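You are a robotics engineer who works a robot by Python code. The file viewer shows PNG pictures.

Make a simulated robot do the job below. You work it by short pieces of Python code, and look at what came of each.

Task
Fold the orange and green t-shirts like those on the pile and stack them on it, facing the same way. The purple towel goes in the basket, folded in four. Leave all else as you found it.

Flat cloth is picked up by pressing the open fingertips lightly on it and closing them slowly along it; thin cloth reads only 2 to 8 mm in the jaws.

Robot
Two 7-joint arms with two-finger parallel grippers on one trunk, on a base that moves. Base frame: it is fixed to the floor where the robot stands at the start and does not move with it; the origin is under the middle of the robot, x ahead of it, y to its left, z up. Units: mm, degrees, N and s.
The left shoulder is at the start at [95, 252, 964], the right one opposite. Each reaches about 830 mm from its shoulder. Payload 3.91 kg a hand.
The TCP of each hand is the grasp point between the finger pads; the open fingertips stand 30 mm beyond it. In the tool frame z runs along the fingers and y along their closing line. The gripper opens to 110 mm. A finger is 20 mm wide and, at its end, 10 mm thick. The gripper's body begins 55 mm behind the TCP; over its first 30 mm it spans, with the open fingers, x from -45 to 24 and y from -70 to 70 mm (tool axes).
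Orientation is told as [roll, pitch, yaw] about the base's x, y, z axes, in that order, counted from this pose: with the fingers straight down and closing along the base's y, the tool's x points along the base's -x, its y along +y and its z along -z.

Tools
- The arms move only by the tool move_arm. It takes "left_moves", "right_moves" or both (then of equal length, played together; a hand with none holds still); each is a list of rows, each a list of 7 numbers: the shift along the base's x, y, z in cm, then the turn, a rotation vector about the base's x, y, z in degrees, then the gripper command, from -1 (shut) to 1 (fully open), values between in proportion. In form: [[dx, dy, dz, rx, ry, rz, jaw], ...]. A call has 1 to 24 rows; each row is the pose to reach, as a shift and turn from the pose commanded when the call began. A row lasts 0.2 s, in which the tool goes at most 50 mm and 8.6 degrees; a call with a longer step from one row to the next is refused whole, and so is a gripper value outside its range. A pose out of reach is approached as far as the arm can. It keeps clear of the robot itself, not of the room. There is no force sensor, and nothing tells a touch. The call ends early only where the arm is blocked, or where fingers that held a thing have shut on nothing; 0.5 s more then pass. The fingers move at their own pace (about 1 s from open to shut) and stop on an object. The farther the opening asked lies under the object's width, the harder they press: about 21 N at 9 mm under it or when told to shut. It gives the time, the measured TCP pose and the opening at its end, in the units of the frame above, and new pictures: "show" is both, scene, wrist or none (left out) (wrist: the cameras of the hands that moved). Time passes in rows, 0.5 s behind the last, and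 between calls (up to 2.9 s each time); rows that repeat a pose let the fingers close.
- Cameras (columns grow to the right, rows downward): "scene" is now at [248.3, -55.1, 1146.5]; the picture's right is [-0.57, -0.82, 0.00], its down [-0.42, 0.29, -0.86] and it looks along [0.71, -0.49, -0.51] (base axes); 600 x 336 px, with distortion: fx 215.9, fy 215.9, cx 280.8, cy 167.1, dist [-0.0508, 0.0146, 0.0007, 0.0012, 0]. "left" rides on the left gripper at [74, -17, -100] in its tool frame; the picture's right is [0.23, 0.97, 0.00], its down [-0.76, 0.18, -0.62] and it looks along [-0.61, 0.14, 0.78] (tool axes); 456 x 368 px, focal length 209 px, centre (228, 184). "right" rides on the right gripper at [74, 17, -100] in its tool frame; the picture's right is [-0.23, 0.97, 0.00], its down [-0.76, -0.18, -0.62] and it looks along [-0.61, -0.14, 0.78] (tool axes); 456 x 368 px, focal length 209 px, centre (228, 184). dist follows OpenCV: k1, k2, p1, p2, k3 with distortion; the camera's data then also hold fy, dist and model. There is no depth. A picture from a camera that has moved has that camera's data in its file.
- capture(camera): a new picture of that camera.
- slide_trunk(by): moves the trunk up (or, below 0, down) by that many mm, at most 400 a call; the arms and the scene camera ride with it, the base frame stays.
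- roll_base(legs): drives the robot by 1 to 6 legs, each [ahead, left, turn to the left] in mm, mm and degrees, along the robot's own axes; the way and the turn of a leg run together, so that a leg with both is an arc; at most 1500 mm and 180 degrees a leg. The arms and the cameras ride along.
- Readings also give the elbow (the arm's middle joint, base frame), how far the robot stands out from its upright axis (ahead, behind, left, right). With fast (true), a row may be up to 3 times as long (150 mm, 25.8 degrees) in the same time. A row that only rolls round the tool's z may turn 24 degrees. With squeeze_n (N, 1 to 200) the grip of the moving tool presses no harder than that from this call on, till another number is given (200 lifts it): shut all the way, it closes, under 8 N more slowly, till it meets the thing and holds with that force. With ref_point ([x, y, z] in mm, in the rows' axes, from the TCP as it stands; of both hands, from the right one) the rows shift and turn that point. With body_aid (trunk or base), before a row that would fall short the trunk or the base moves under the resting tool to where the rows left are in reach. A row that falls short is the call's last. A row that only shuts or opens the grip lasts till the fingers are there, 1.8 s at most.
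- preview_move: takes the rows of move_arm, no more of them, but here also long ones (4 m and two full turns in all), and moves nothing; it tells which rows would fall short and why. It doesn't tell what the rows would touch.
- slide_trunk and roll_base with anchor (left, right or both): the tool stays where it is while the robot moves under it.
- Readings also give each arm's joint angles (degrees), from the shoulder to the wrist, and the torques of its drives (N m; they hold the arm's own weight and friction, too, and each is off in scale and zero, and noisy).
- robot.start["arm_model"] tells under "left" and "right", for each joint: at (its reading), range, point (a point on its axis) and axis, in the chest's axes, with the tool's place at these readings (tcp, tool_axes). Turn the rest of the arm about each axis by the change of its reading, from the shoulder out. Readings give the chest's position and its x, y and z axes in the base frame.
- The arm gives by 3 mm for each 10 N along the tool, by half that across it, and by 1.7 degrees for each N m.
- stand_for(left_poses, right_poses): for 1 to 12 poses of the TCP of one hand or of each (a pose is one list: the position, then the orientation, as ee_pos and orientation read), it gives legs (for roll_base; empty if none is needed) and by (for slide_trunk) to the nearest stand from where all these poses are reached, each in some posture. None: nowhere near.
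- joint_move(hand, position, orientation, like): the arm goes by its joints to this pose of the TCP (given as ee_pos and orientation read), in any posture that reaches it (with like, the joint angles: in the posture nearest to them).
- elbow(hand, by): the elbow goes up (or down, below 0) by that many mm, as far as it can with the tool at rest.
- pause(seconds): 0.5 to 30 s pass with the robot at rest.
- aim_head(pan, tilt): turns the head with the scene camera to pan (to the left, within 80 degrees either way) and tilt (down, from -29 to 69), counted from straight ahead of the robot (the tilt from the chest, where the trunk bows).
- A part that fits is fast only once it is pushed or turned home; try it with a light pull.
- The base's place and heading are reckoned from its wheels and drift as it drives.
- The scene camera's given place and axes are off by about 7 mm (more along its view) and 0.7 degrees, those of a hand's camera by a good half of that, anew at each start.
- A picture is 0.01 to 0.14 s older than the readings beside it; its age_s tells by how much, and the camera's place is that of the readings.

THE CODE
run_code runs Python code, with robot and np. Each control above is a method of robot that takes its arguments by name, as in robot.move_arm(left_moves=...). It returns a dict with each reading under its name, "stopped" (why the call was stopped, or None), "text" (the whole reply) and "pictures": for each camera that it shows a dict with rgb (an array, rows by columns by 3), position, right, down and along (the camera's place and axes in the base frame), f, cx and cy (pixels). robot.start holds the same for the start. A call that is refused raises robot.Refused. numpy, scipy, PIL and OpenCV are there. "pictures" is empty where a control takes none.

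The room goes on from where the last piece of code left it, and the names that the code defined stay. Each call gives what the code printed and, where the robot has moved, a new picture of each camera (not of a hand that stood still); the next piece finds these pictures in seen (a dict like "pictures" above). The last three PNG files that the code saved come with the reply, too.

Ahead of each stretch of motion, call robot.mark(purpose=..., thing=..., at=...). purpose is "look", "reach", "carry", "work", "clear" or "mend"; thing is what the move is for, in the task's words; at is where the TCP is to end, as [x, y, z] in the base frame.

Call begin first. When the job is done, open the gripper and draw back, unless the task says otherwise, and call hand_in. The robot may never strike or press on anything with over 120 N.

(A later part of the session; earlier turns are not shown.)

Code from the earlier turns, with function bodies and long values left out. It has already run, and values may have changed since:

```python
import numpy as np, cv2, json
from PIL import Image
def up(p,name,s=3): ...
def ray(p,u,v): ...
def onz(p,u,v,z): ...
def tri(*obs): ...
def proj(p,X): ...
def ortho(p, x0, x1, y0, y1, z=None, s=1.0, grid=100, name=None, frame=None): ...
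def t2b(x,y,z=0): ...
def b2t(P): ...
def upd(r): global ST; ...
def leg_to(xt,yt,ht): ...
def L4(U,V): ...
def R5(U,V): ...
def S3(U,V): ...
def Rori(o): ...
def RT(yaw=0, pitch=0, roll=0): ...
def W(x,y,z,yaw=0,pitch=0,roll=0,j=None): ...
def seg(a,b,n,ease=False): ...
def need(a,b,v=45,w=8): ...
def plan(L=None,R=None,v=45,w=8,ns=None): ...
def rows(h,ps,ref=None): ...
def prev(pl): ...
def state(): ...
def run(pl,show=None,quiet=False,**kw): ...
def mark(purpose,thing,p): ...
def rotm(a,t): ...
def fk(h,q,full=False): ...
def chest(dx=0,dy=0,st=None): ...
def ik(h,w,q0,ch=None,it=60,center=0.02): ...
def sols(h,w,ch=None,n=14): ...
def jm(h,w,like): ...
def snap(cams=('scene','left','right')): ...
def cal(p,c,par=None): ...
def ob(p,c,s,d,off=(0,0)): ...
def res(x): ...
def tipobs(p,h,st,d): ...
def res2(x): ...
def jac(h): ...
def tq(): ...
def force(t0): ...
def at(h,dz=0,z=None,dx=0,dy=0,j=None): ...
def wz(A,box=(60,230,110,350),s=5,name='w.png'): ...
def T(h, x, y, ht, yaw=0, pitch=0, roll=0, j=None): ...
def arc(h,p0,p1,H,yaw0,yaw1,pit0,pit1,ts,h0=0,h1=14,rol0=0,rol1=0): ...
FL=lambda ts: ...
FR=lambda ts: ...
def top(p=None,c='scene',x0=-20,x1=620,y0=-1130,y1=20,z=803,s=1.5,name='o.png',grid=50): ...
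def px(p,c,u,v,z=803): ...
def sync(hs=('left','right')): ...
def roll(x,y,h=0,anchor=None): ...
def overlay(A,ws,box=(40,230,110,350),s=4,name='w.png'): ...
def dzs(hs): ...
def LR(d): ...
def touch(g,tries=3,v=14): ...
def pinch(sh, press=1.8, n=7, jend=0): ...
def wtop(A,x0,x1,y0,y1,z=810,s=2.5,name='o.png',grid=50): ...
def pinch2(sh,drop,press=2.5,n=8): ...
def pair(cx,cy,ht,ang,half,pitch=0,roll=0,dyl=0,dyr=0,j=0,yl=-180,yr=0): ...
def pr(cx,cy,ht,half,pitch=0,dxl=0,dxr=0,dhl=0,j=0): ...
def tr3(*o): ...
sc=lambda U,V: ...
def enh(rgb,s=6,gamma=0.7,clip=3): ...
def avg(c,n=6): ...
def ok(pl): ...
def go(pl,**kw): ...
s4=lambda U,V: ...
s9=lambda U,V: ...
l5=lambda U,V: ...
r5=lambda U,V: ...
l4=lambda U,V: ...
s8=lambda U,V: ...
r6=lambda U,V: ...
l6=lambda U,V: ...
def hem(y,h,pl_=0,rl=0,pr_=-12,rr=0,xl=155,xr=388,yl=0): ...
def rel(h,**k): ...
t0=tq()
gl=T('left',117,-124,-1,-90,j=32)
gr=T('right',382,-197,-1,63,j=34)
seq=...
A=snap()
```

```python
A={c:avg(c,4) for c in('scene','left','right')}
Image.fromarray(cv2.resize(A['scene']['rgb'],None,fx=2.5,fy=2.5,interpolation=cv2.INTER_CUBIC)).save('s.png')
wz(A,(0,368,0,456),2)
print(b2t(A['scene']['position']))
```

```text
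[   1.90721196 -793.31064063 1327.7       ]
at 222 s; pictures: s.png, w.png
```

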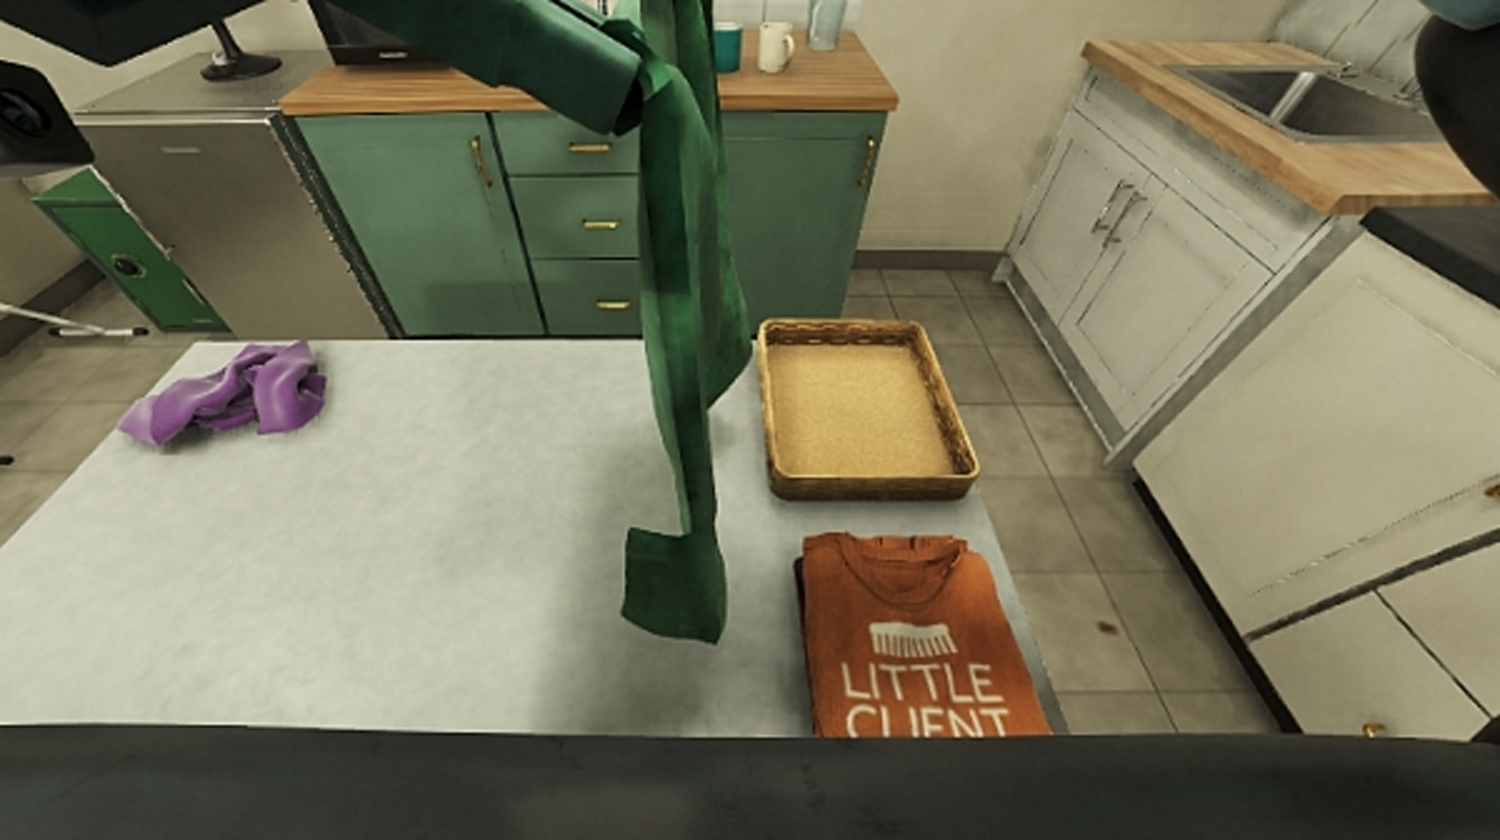

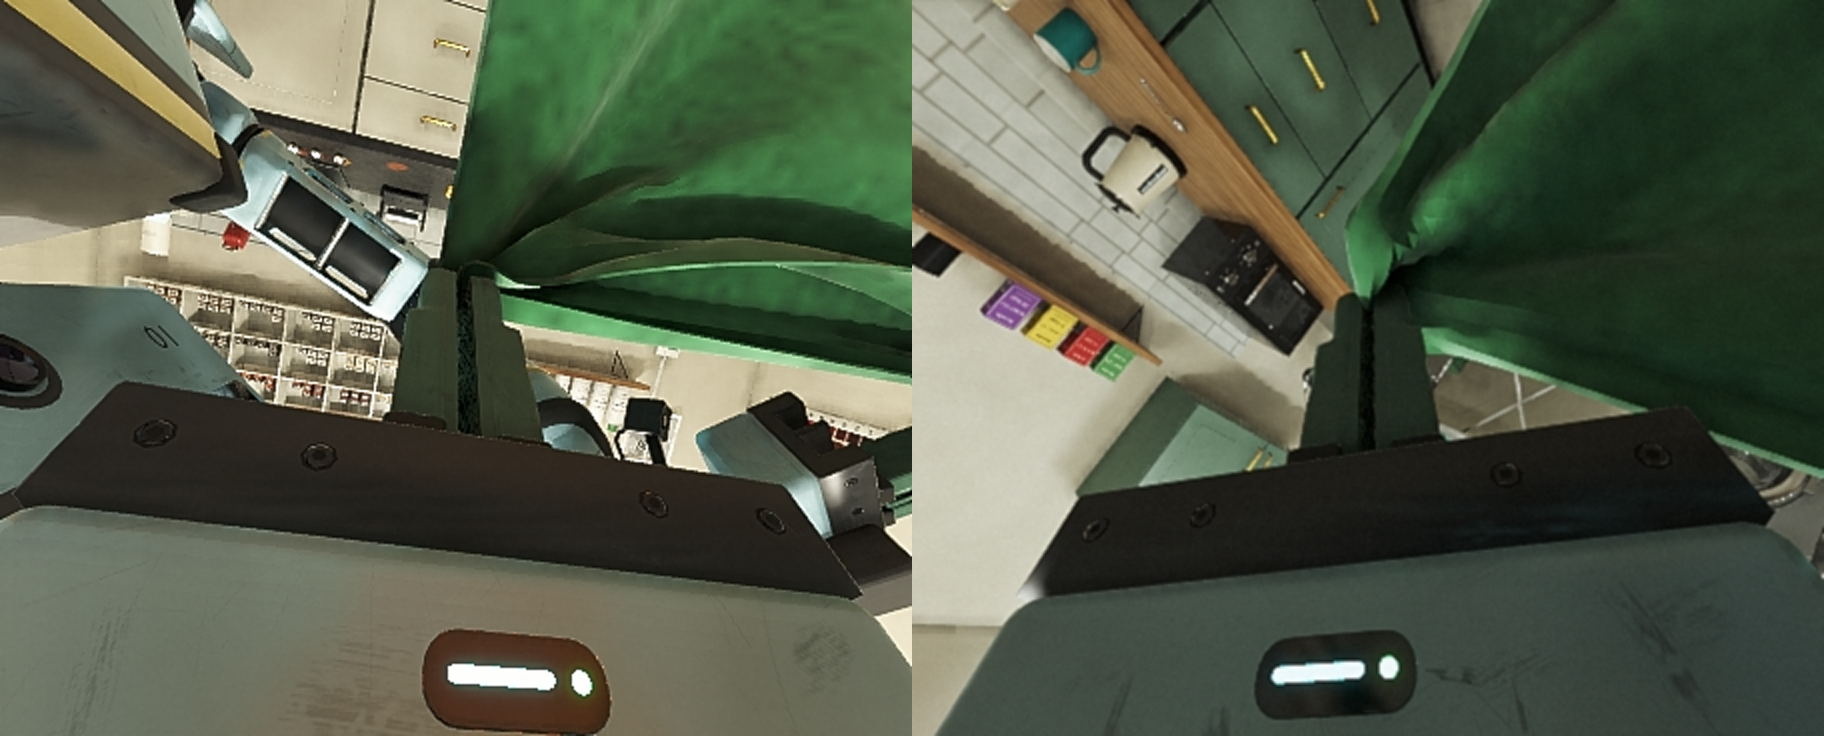

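```python
w1=hem(-770,425,0,-50,-38,20,158,424);w2=hem(-745,365,0,-40,-33,17,158,426)
pl=plan([w1[0],w2[0]],[w1[1],w2[1]],v=25,w=6)
print(len(pl['left']),ok(pl))
w3=hem(-700,260,0,-25,-25,10,158,428)
prev(plan([w1[0],w2[0],w3[0]],[w1[1],w2[1],w3[1]],v=25,w=6))
```

```text
6 True
every row is in reach
at 222 s; pictures: scene
```

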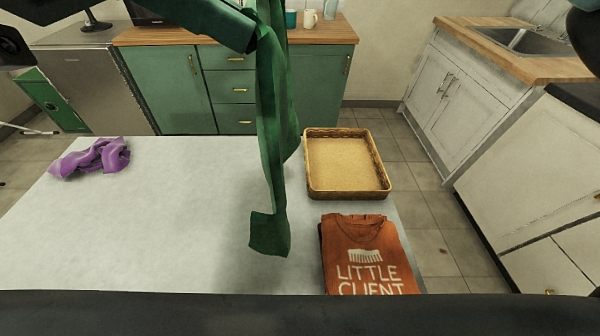

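```python
w1=hem(-790,420,0,-50,-38,20,158,424);w2=hem(-745,365,0,-40,-33,17,158,426);w3=hem(-700,300,0,-28,-27,10,158,428)
mark('work','green t-shirt',w3[0])
r=go(plan([w1[0],w2[0],w3[0]],[w1[1],w2[1],w3[1]],v=22,w=6))
A={c:avg(c,3) for c in('scene',)}
Image.fromarray(cv2.resize(A['scene']['rgb'],None,fx=2.5,fy=2.5,interpolation=cv2.INTER_CUBIC)).save('s.png')
```

```text
left [ 158.  -685.7 1124.2] cmd [ 158.  -685.9 1124. ] rot err 0.3 open 3.2 q [117.3, 49.4, -65.7, 132.8, 111.0, -79.7, -1.9] elb [ 119. -308. 1188.]
right [ 414.6 -705.4 1131.2] cmd [ 414.4 -704.6 1131.3] rot err 0.2 open 2.8 q [125.4, -2.2, -81.6, 66.8, 75.2, -83.0, -19.0] elb [  196. -1005.  1232.]
at 226 s; pictures: scene, right, left, s.png
```

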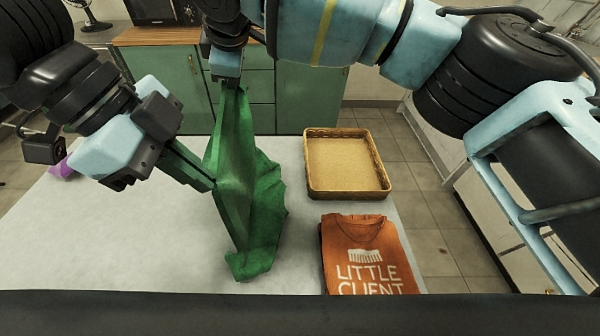

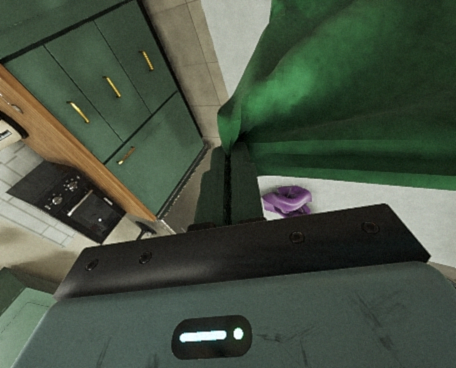

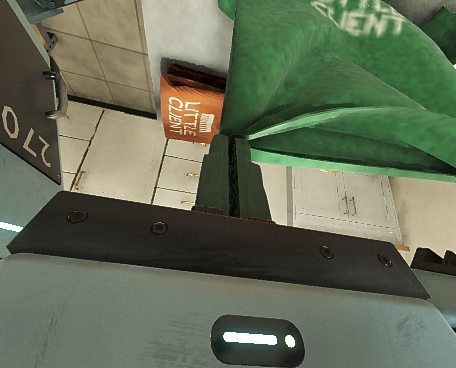

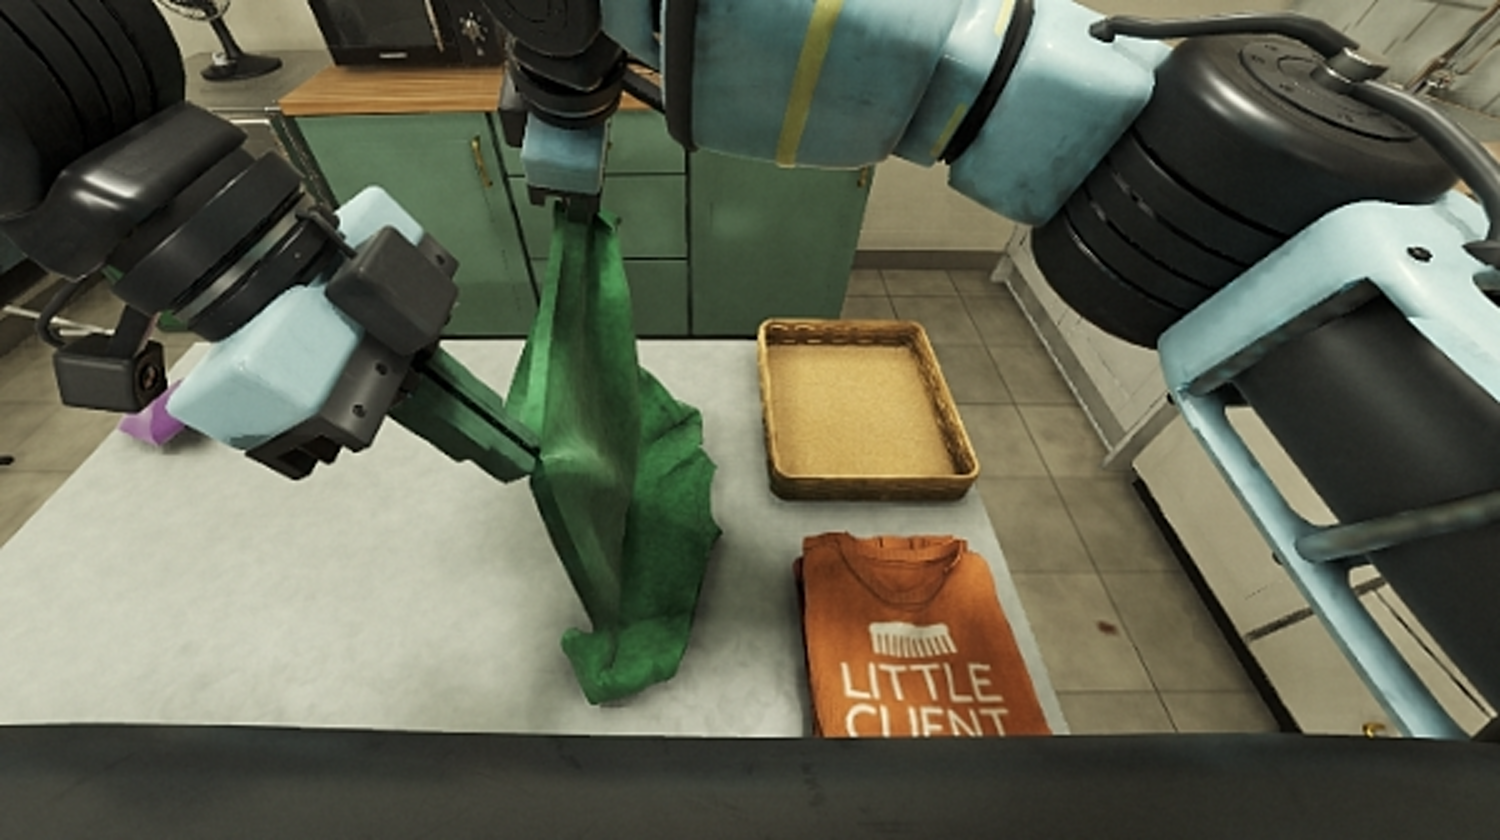

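```python
w4=hem(-685,200,0,-15,-22,5,158,430)
mark('work','green t-shirt',hem(-535,200,0,-15,-22,5,158,430)[0])
r=go(plan([w4[0]],[w4[1]],v=25,w=6))
r=roll(-184,-640)
A={c:avg(c,3) for c in('scene',)}
Image.fromarray(cv2.resize(A['scene']['rgb'],None,fx=2.5,fy=2.5,interpolation=cv2.INTER_CUBIC)).save('s.png')
state()
```

```text
left [ 158.6 -677.  1026.5] cmd [ 158.  -677.2 1026.5] rot err 0.2 open 3.2 q [112.7, 46.2, -77.9, 135.8, 97.1, -83.3, 0.9] elb [ 134. -324. 1161.]
right [ 418.9 -688.5 1032.5] cmd [ 418.8 -687.4 1032.7] rot err 0.3 open 2.8 q [118.5, -8.0, -87.8, 59.0, 74.3, -80.3, -21.7] elb [ 197. -973. 1187.]
base [-181.8 -634.6  -15.7] None
left [ 157.1 -514.8 1027.2] cmd [ 157.1 -514.8 1027.2] rot err 0.0 open 3.2 q [112.8, 46.1, -77.9, 135.8, 97.2, -83.3, 0.9] elb [ 129. -162. 1162.]
right [ 417.9 -522.6 1032.8] cmd [ 417.9 -522.6 1032.8] rot err 0.0 open 2.8 q [118.5, -7.9, -87.7, 59.1, 74.3, -80.3, -21.7] elb [ 199. -810. 1187.]
at 230 s; pictures: scene, right, left, s.png
```

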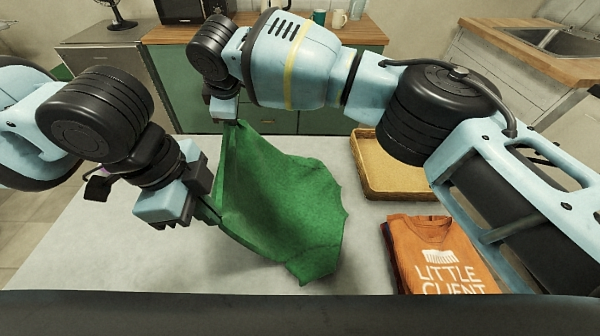

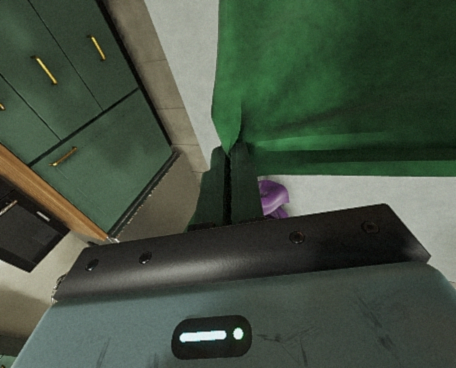

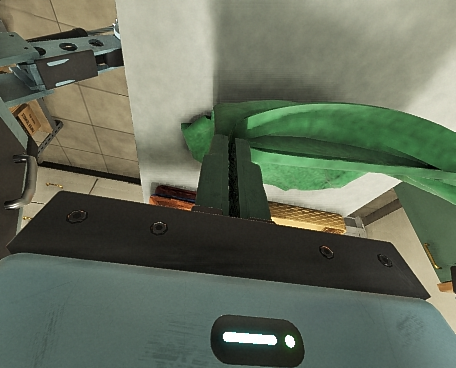

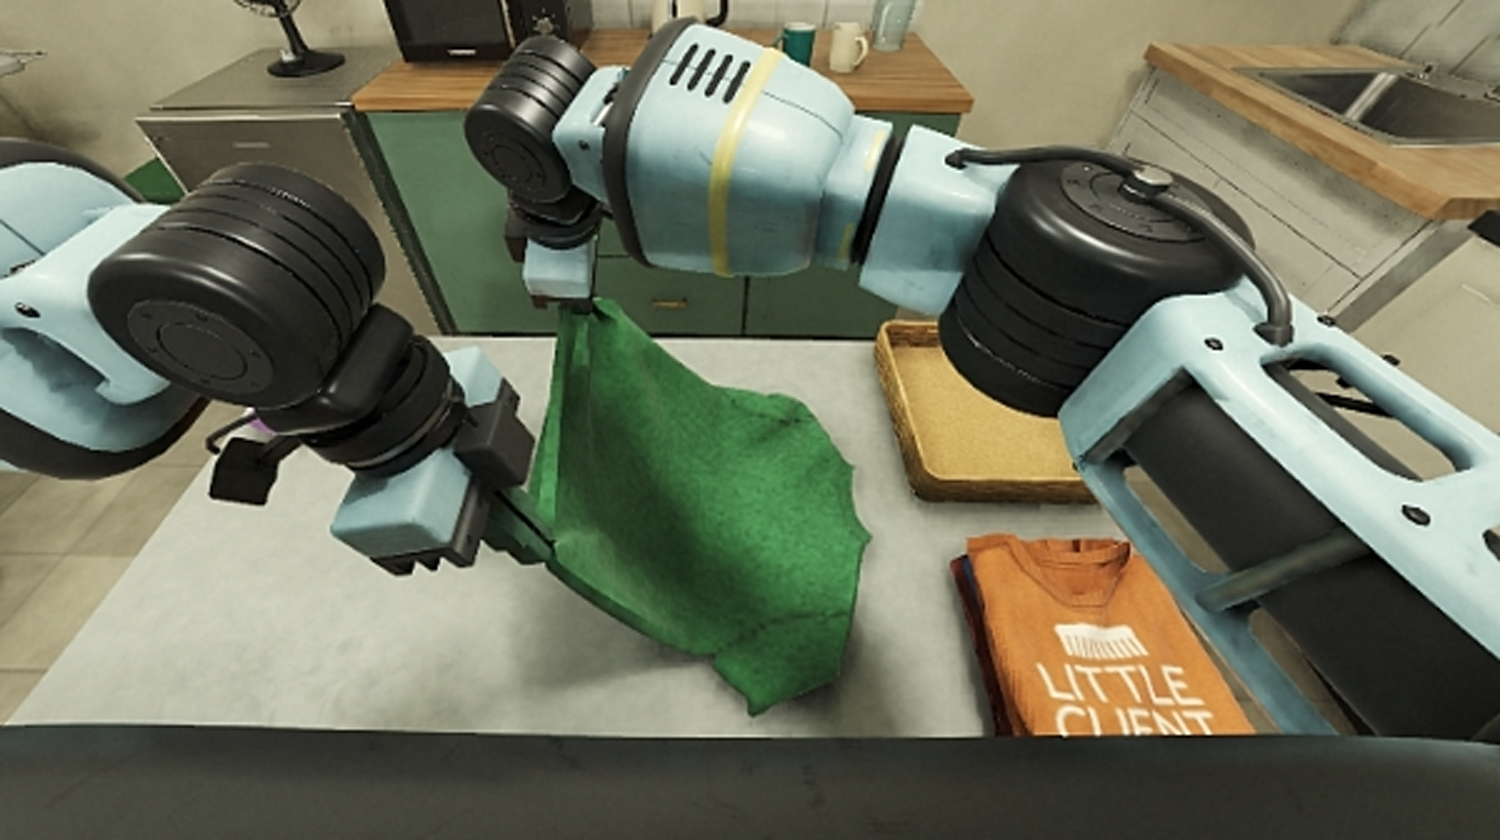

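```python
top(A['scene'],x0=0,x1=620,y0=-950,y1=-250,s=2);
wz({h:avg(h,3) for h in('left','right')},(0,250,100,456),2.5)
```

```text
at 230 s; pictures: o.png, w.png
```

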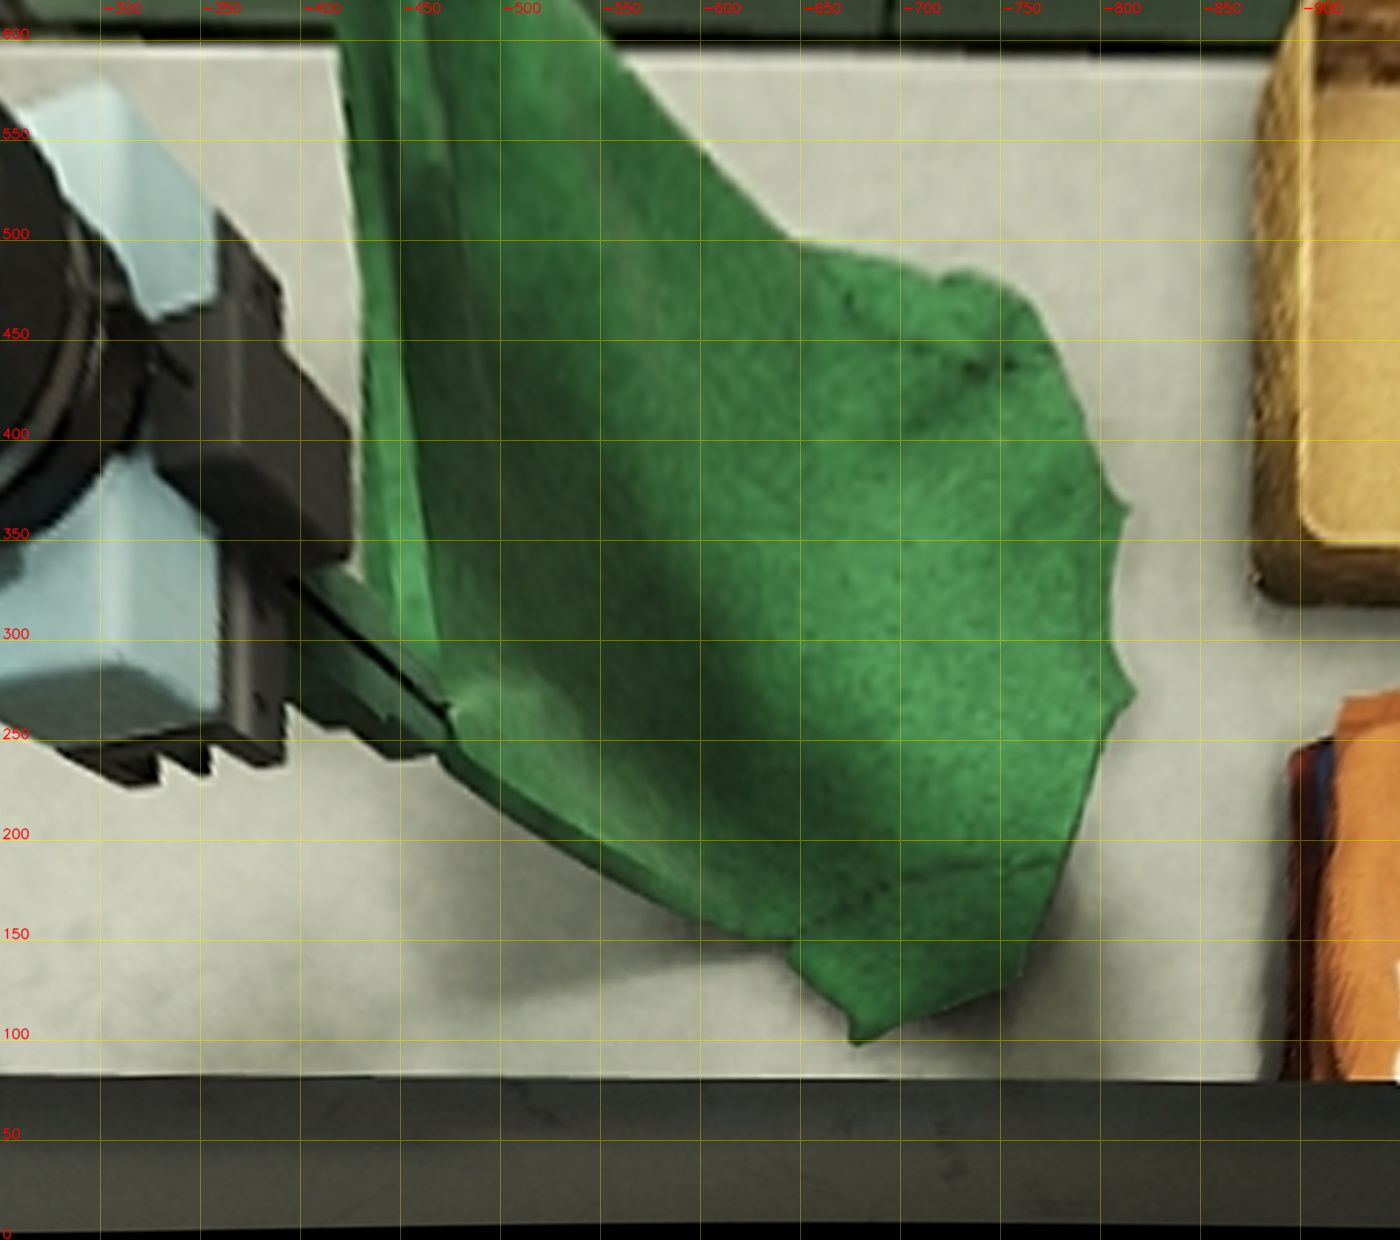

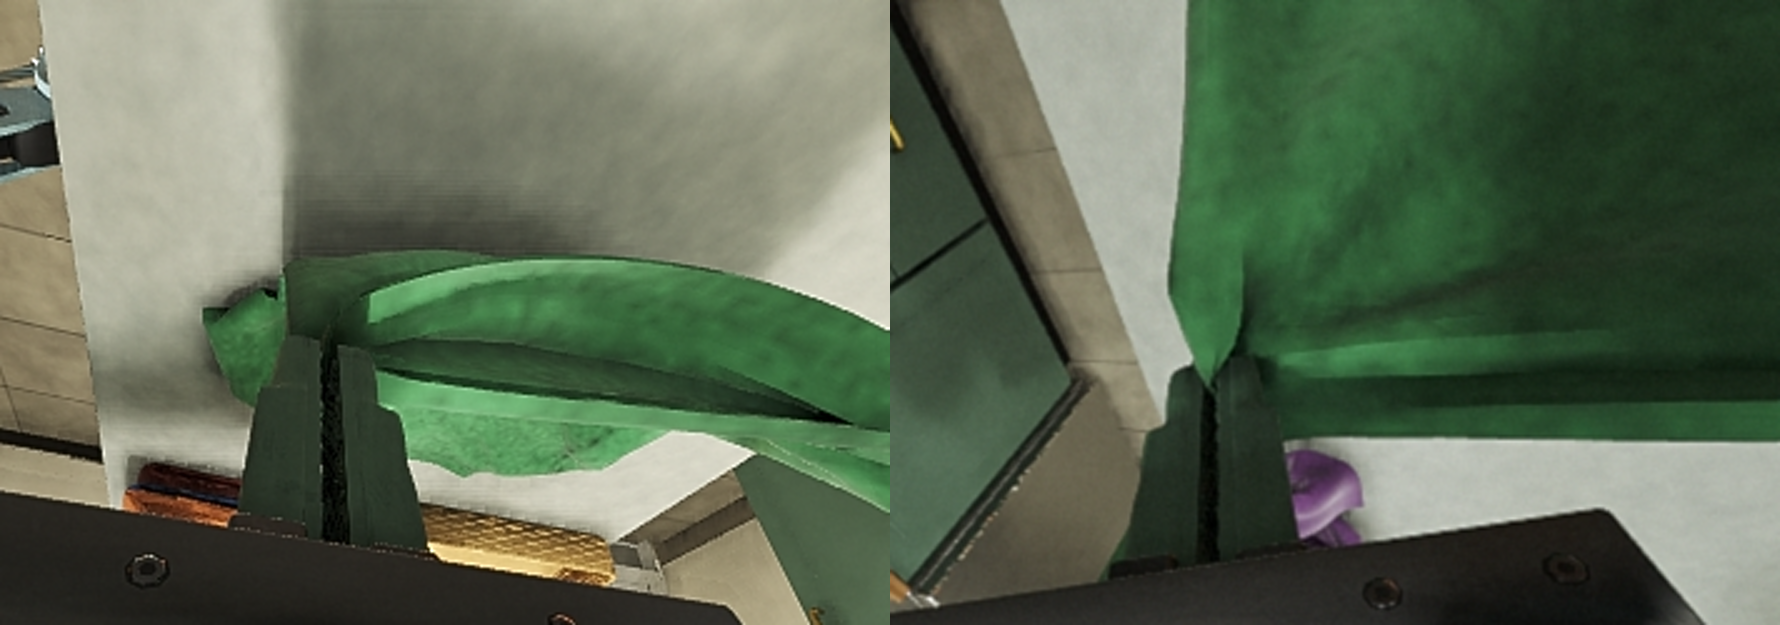

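```python
w5=hem(-505,90,0,-5,-20,0,160,434)
mark('work','green t-shirt',hem(-375,90,0,-5,-20,0,160,434)[0])
r=go(plan([w5[0]],[w5[1]],v=25,w=6))
r=roll(-184,-510)
A={c:avg(c,3) for c in('scene','left','right')}
top(A['scene'],x0=0,x1=620,y0=-950,y1=-200,s=2);
wz(A,(0,250,100,456),2.5)
state()
```

```text
right hand would fall short: row 5 (row 5: the arm would meet the robot's body; short by 10.0 mm and 0.0 degrees; the last pose is in reach with the trunk moved by -50.0 mm; with body_aid the robot looks for a place from which the rows are in reach)
Traceback (most recent call last):
  File "code85", line 3, in <module>
    r=go(plan([w5[0]],[w5[1]],v=25,w=6))
  File "code55", line 11, in go
    raise Exception('not run')
Exception: not run
at 230 s; pictures: scene
```

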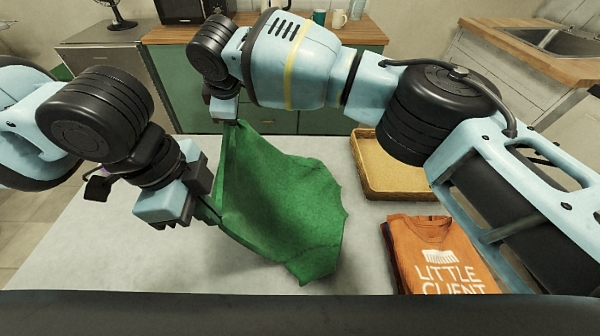

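```python
w5=hem(-550,90,0,-5,-20,0,160,434);w6=hem(-535,12,0,0,-20,0,160,436)
print(ok(plan([w5[0],w6[0]],[w5[1],w6[1]],v=25,w=6)))
mark('work','green t-shirt',hem(-370,90,0,-5,-20,0,160,434)[0])
r=go(plan([w5[0]],[w5[1]],v=25,w=6))
r=roll(-184,-455)
A={c:avg(c,3) for c in('scene','left','right')}
top(A['scene'],x0=0,x1=620,y0=-950,y1=-200,s=2);
wz(A,(0,250,100,456),2.5)
state()
```

```text
True
left [ 160.2 -547.3  917. ] cmd [ 160.  -547.4  917.4] rot err 0.2 open 3.2 q [104.8, 33.5, -91.7, 129.9, 79.0, -84.9, 6.8] elb [ 166. -222. 1113.]
right [ 423.3 -550.5  923.6] cmd [ 423.7 -550.   923.2] rot err 0.3 open 2.8 q [109.7, -7.1, -94.6, 57.3, 69.9, -75.7, -22.3] elb [ 200. -814. 1134.]
base [-182.9 -456.2  -16. ] None
left [ 157.9 -366.3  916.8] cmd [ 157.9 -366.3  916.8] rot err 0.0 open 3.2 q [104.8, 33.6, -91.7, 129.9, 79.0, -84.8, 6.8] elb [ 165.  -42. 1113.]
right [ 421.1 -369.7  922.7] cmd [ 421.1 -369.7  922.7] rot err 0.0 open 2.8 q [109.7, -7.5, -94.7, 56.8, 69.9, -76.0, -22.5] elb [ 196. -632. 1134.]
at 234 s; pictures: scene, right, left, o.png, w.png
```

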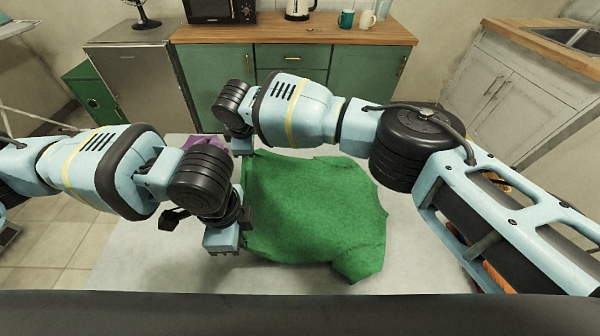

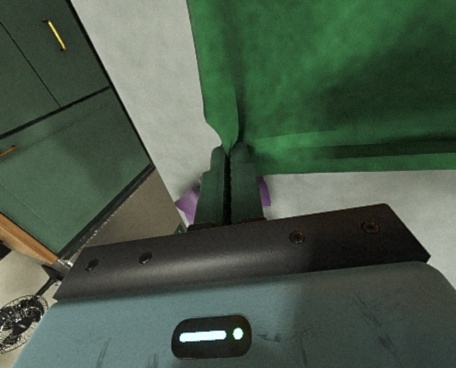

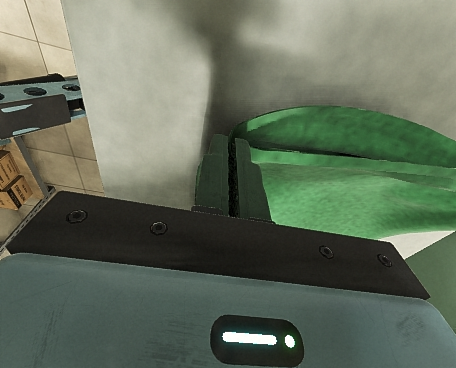

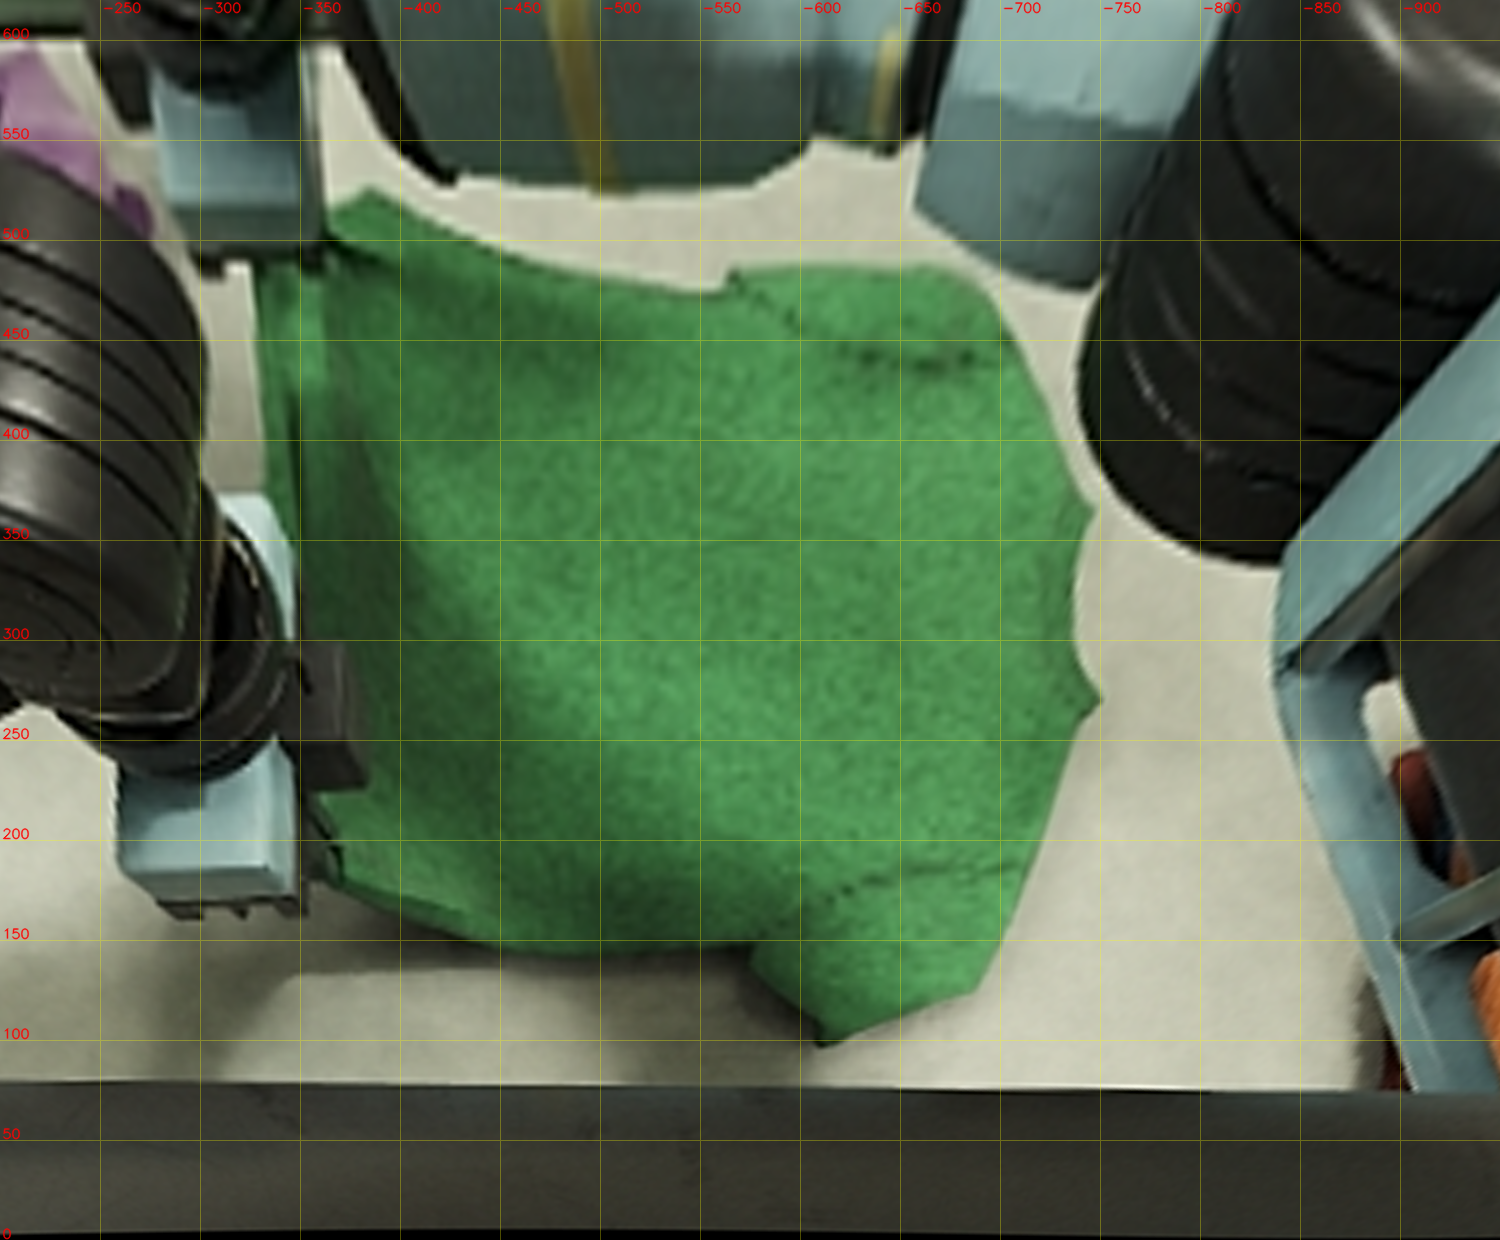

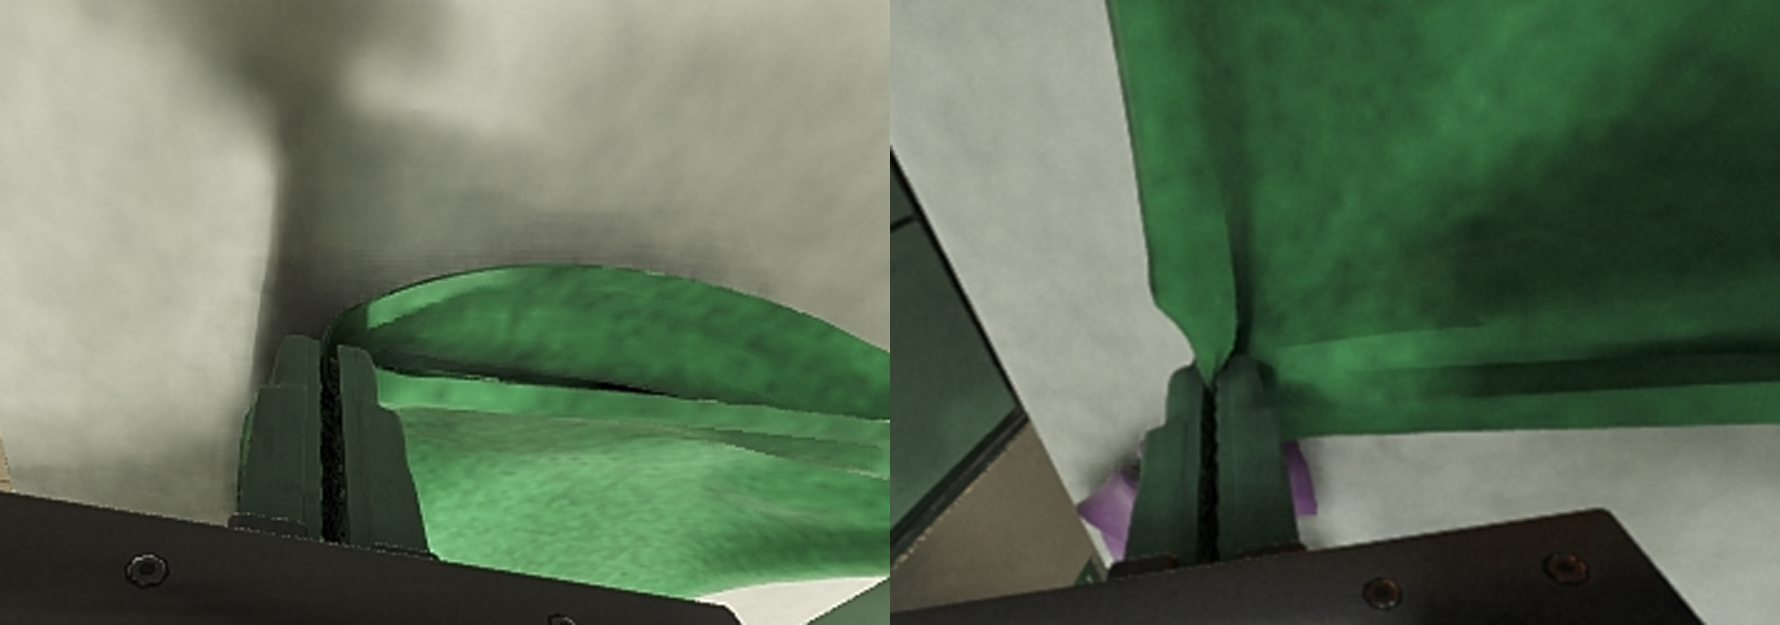

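```python
w6=hem(-360,25,0,0,-20,0,163,440);w7=hem(-357,8,0,0,-20,0,164,441)
rel=[T('right',441,-357,8,90,-20,0,18),T('right',472,-357,7,90,-20,0,18),T('right',478,-365,45,90,-20,0,22)]
print(ok(plan([w6[0],w7[0],w7[0],w7[0],w7[0]],[w6[1],w7[1]]+rel,v=25,w=6)))
mark('work','green t-shirt',w7[0])
r=go(plan([w6[0],w7[0]],[w6[1],w7[1]],v=22,w=6))
A={c:avg(c,3) for c in('scene','left','right')}
top(A['scene'],x0=0,x1=620,y0=-950,y1=-200,s=2);
wz(A,(0,250,100,456),2.5)
```

```text
right hand would fall short: row 6, 7, 8, 9 (row 6: the arm would meet the robot's body; short by 3.0 mm and 0.0 degrees; the last pose is in reach with the trunk moved by -50.0 mm; with body_aid the robot looks for a place from which the rows are in reach)
False
left [ 163.3 -359.   836.1] cmd [ 164.  -357.   835.5] rot err 0.3 open 3.2 q [97.9, 31.3, -99.3, 123.4, 68.1, -83.4, 4.9] elb [ 161.  -55. 1073.]
right [ 430.  -358.7  841.4] cmd [ 430.7 -357.   841.2] rot err 0.2 open 2.8 q [100.9, -14.7, -96.7, 41.1, 65.7, -68.1, -27.7] elb [ 176. -593. 1086.]
at 235 s; pictures: scene, right, left, o.png, w.png
```

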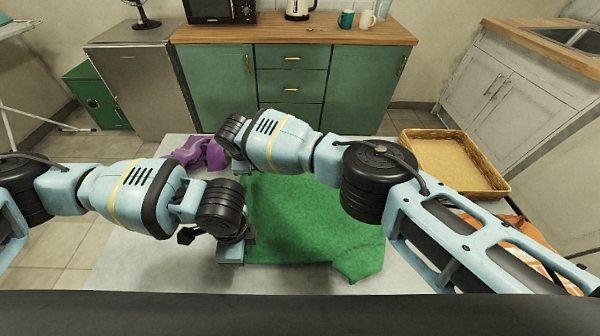

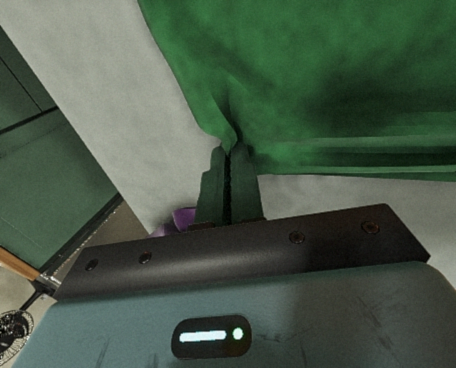

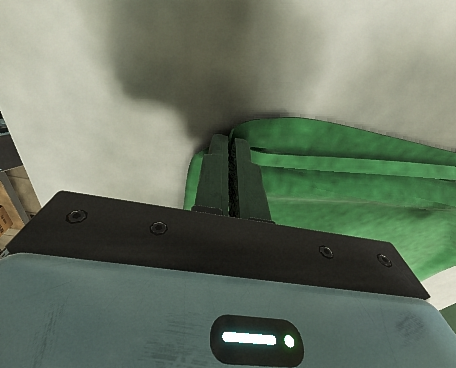

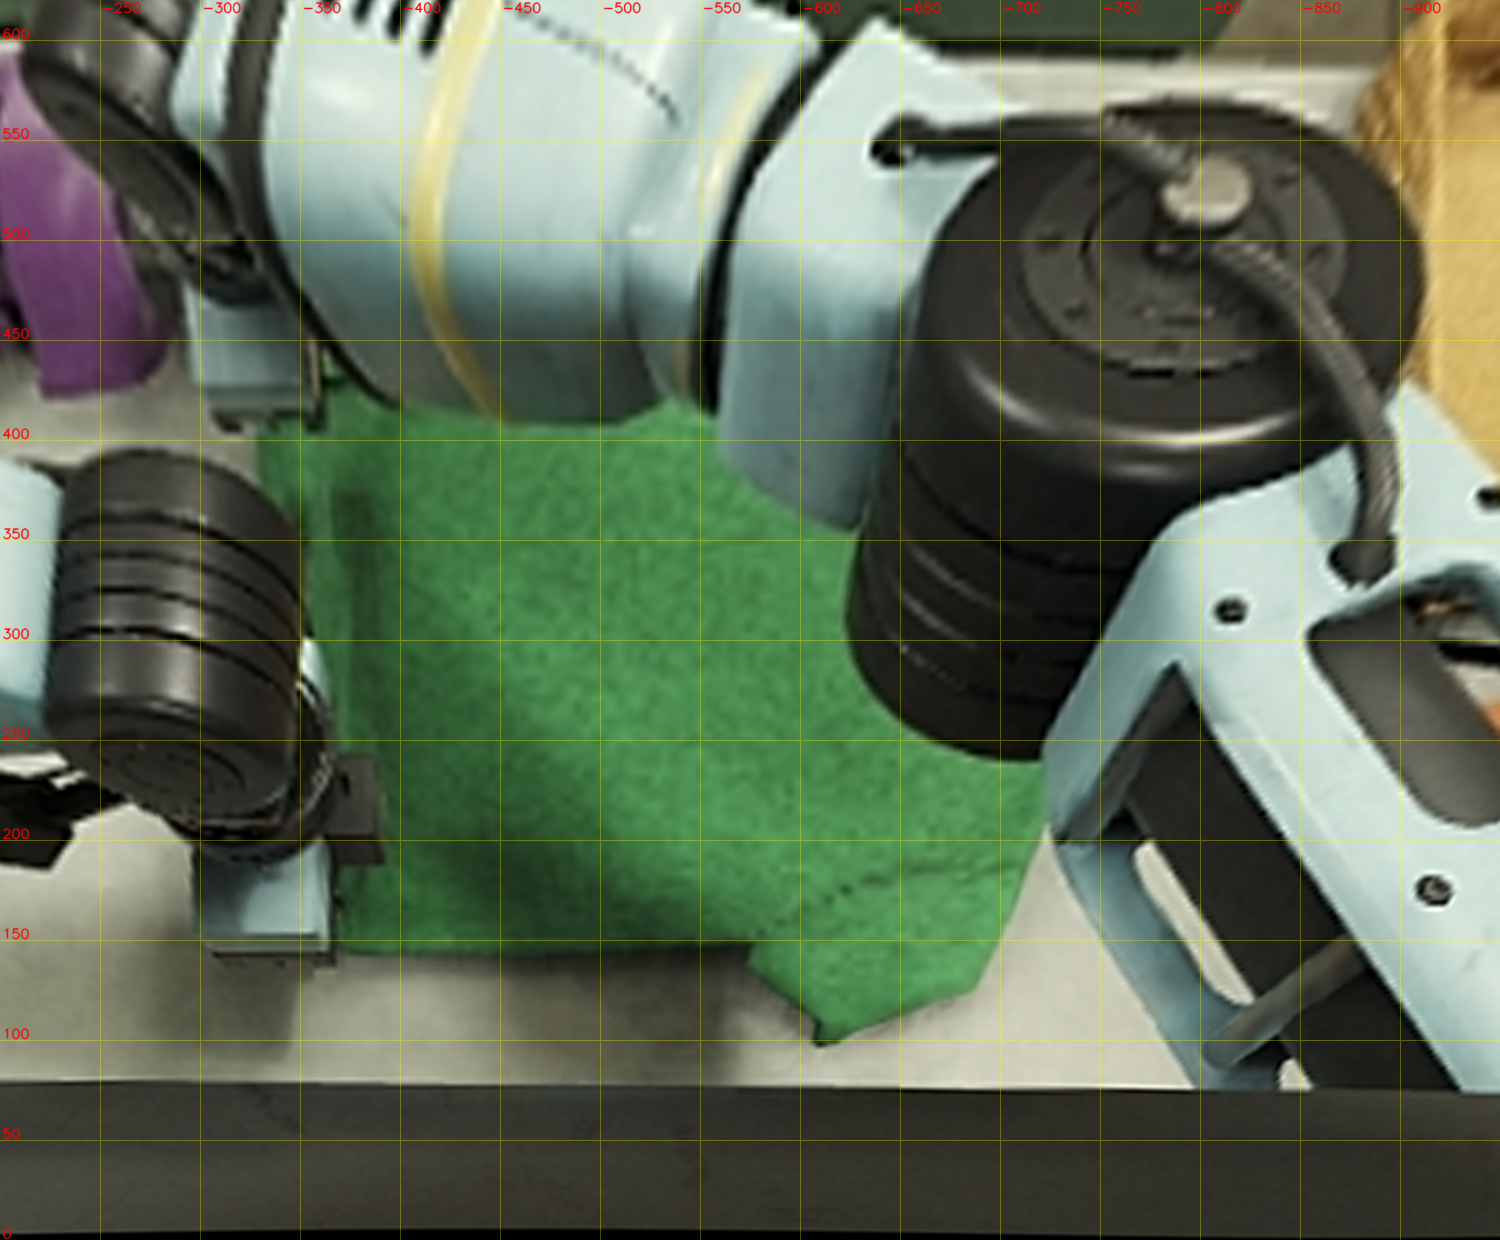

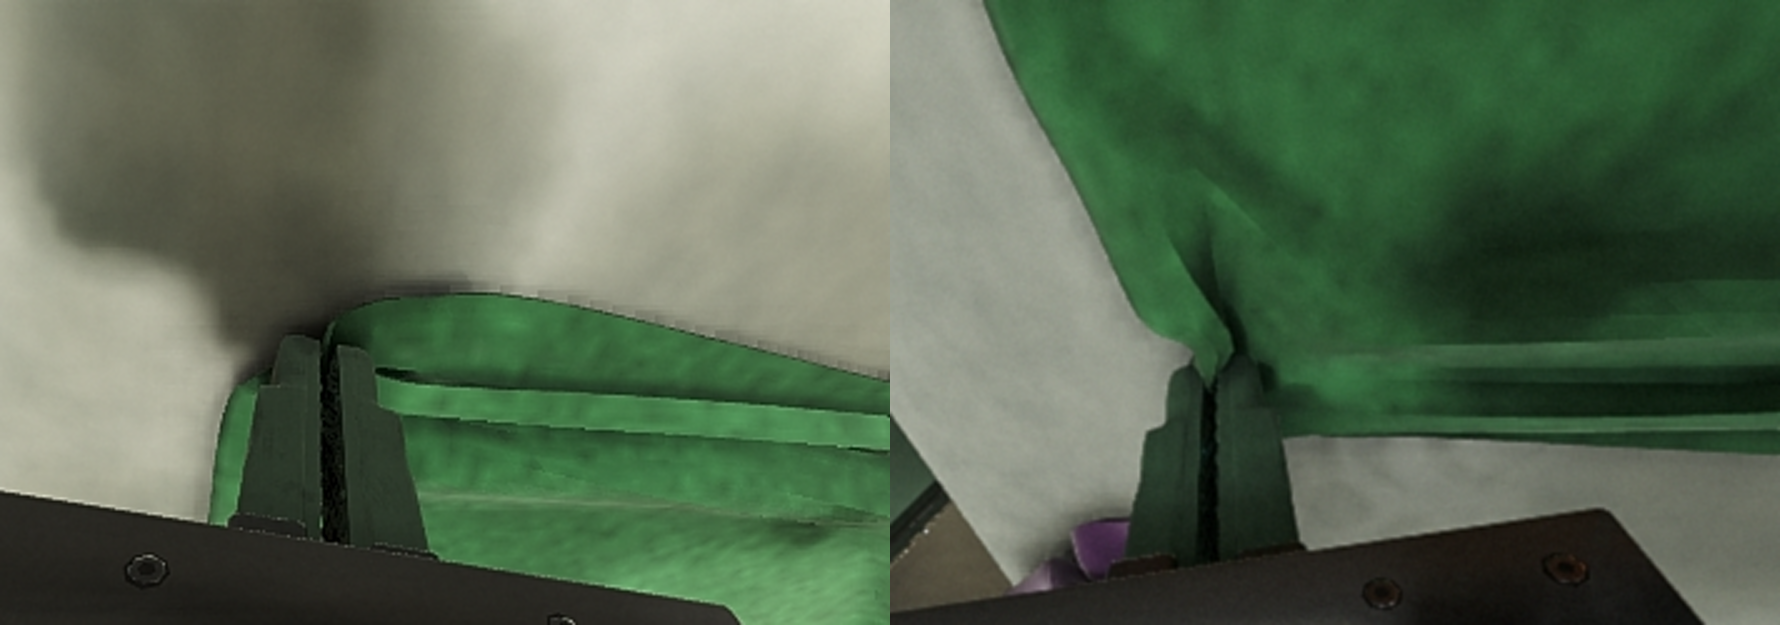

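```python
rel=[T('right',441,-357,8,90,-20,0,18),T('right',472,-357,7,90,-32,0,18),T('right',478,-375,45,90,-32,0,22),T('right',470,-600,75,90,-15,0,32)]
pl=plan(None,rel,v=[25,14,30,45],w=6,ns=[2,0,0,0]);print(len(pl['right']),ok(pl))
```

```text
12 True
at 235 s; pictures: scene
```

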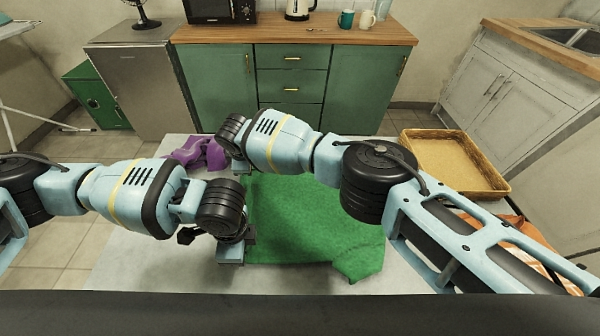

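```python
mark('clear','green t-shirt',rel[2])
r=go(plan(None,rel[:3],v=[25,14,30],w=6,ns=[2,0,0]),quiet=True)
mark('reach','green t-shirt',rel[3])
r=go(plan(None,rel[3:],v=45,w=6))
A={c:avg(c,4) for c in('scene','left','right')}
top(A['scene'],x0=0,x1=620,y0=-950,y1=-200,s=2);
Image.fromarray(enh(A['right']['rgb'][0:260,40:456],3,clip=2)).save('w.png')
```

```text
left [ 163.  -359.   836.3] cmd [ 164.  -357.   835.5] rot err 0.3 open 3.2 q [97.9, 31.4, -99.3, 123.5, 68.2, -83.5, 5.0] elb [ 161.  -55. 1073.]
right [ 461.4 -601.2  909.5] cmd [ 462.2 -600.   909. ] rot err 0.4 open 32.5 q [110.5, 23.0, -96.3, 71.6, 77.2, -71.6, -39.0] elb [ 187. -809. 1138.]
at 244 s; pictures: scene, right, o.png, w.png
```

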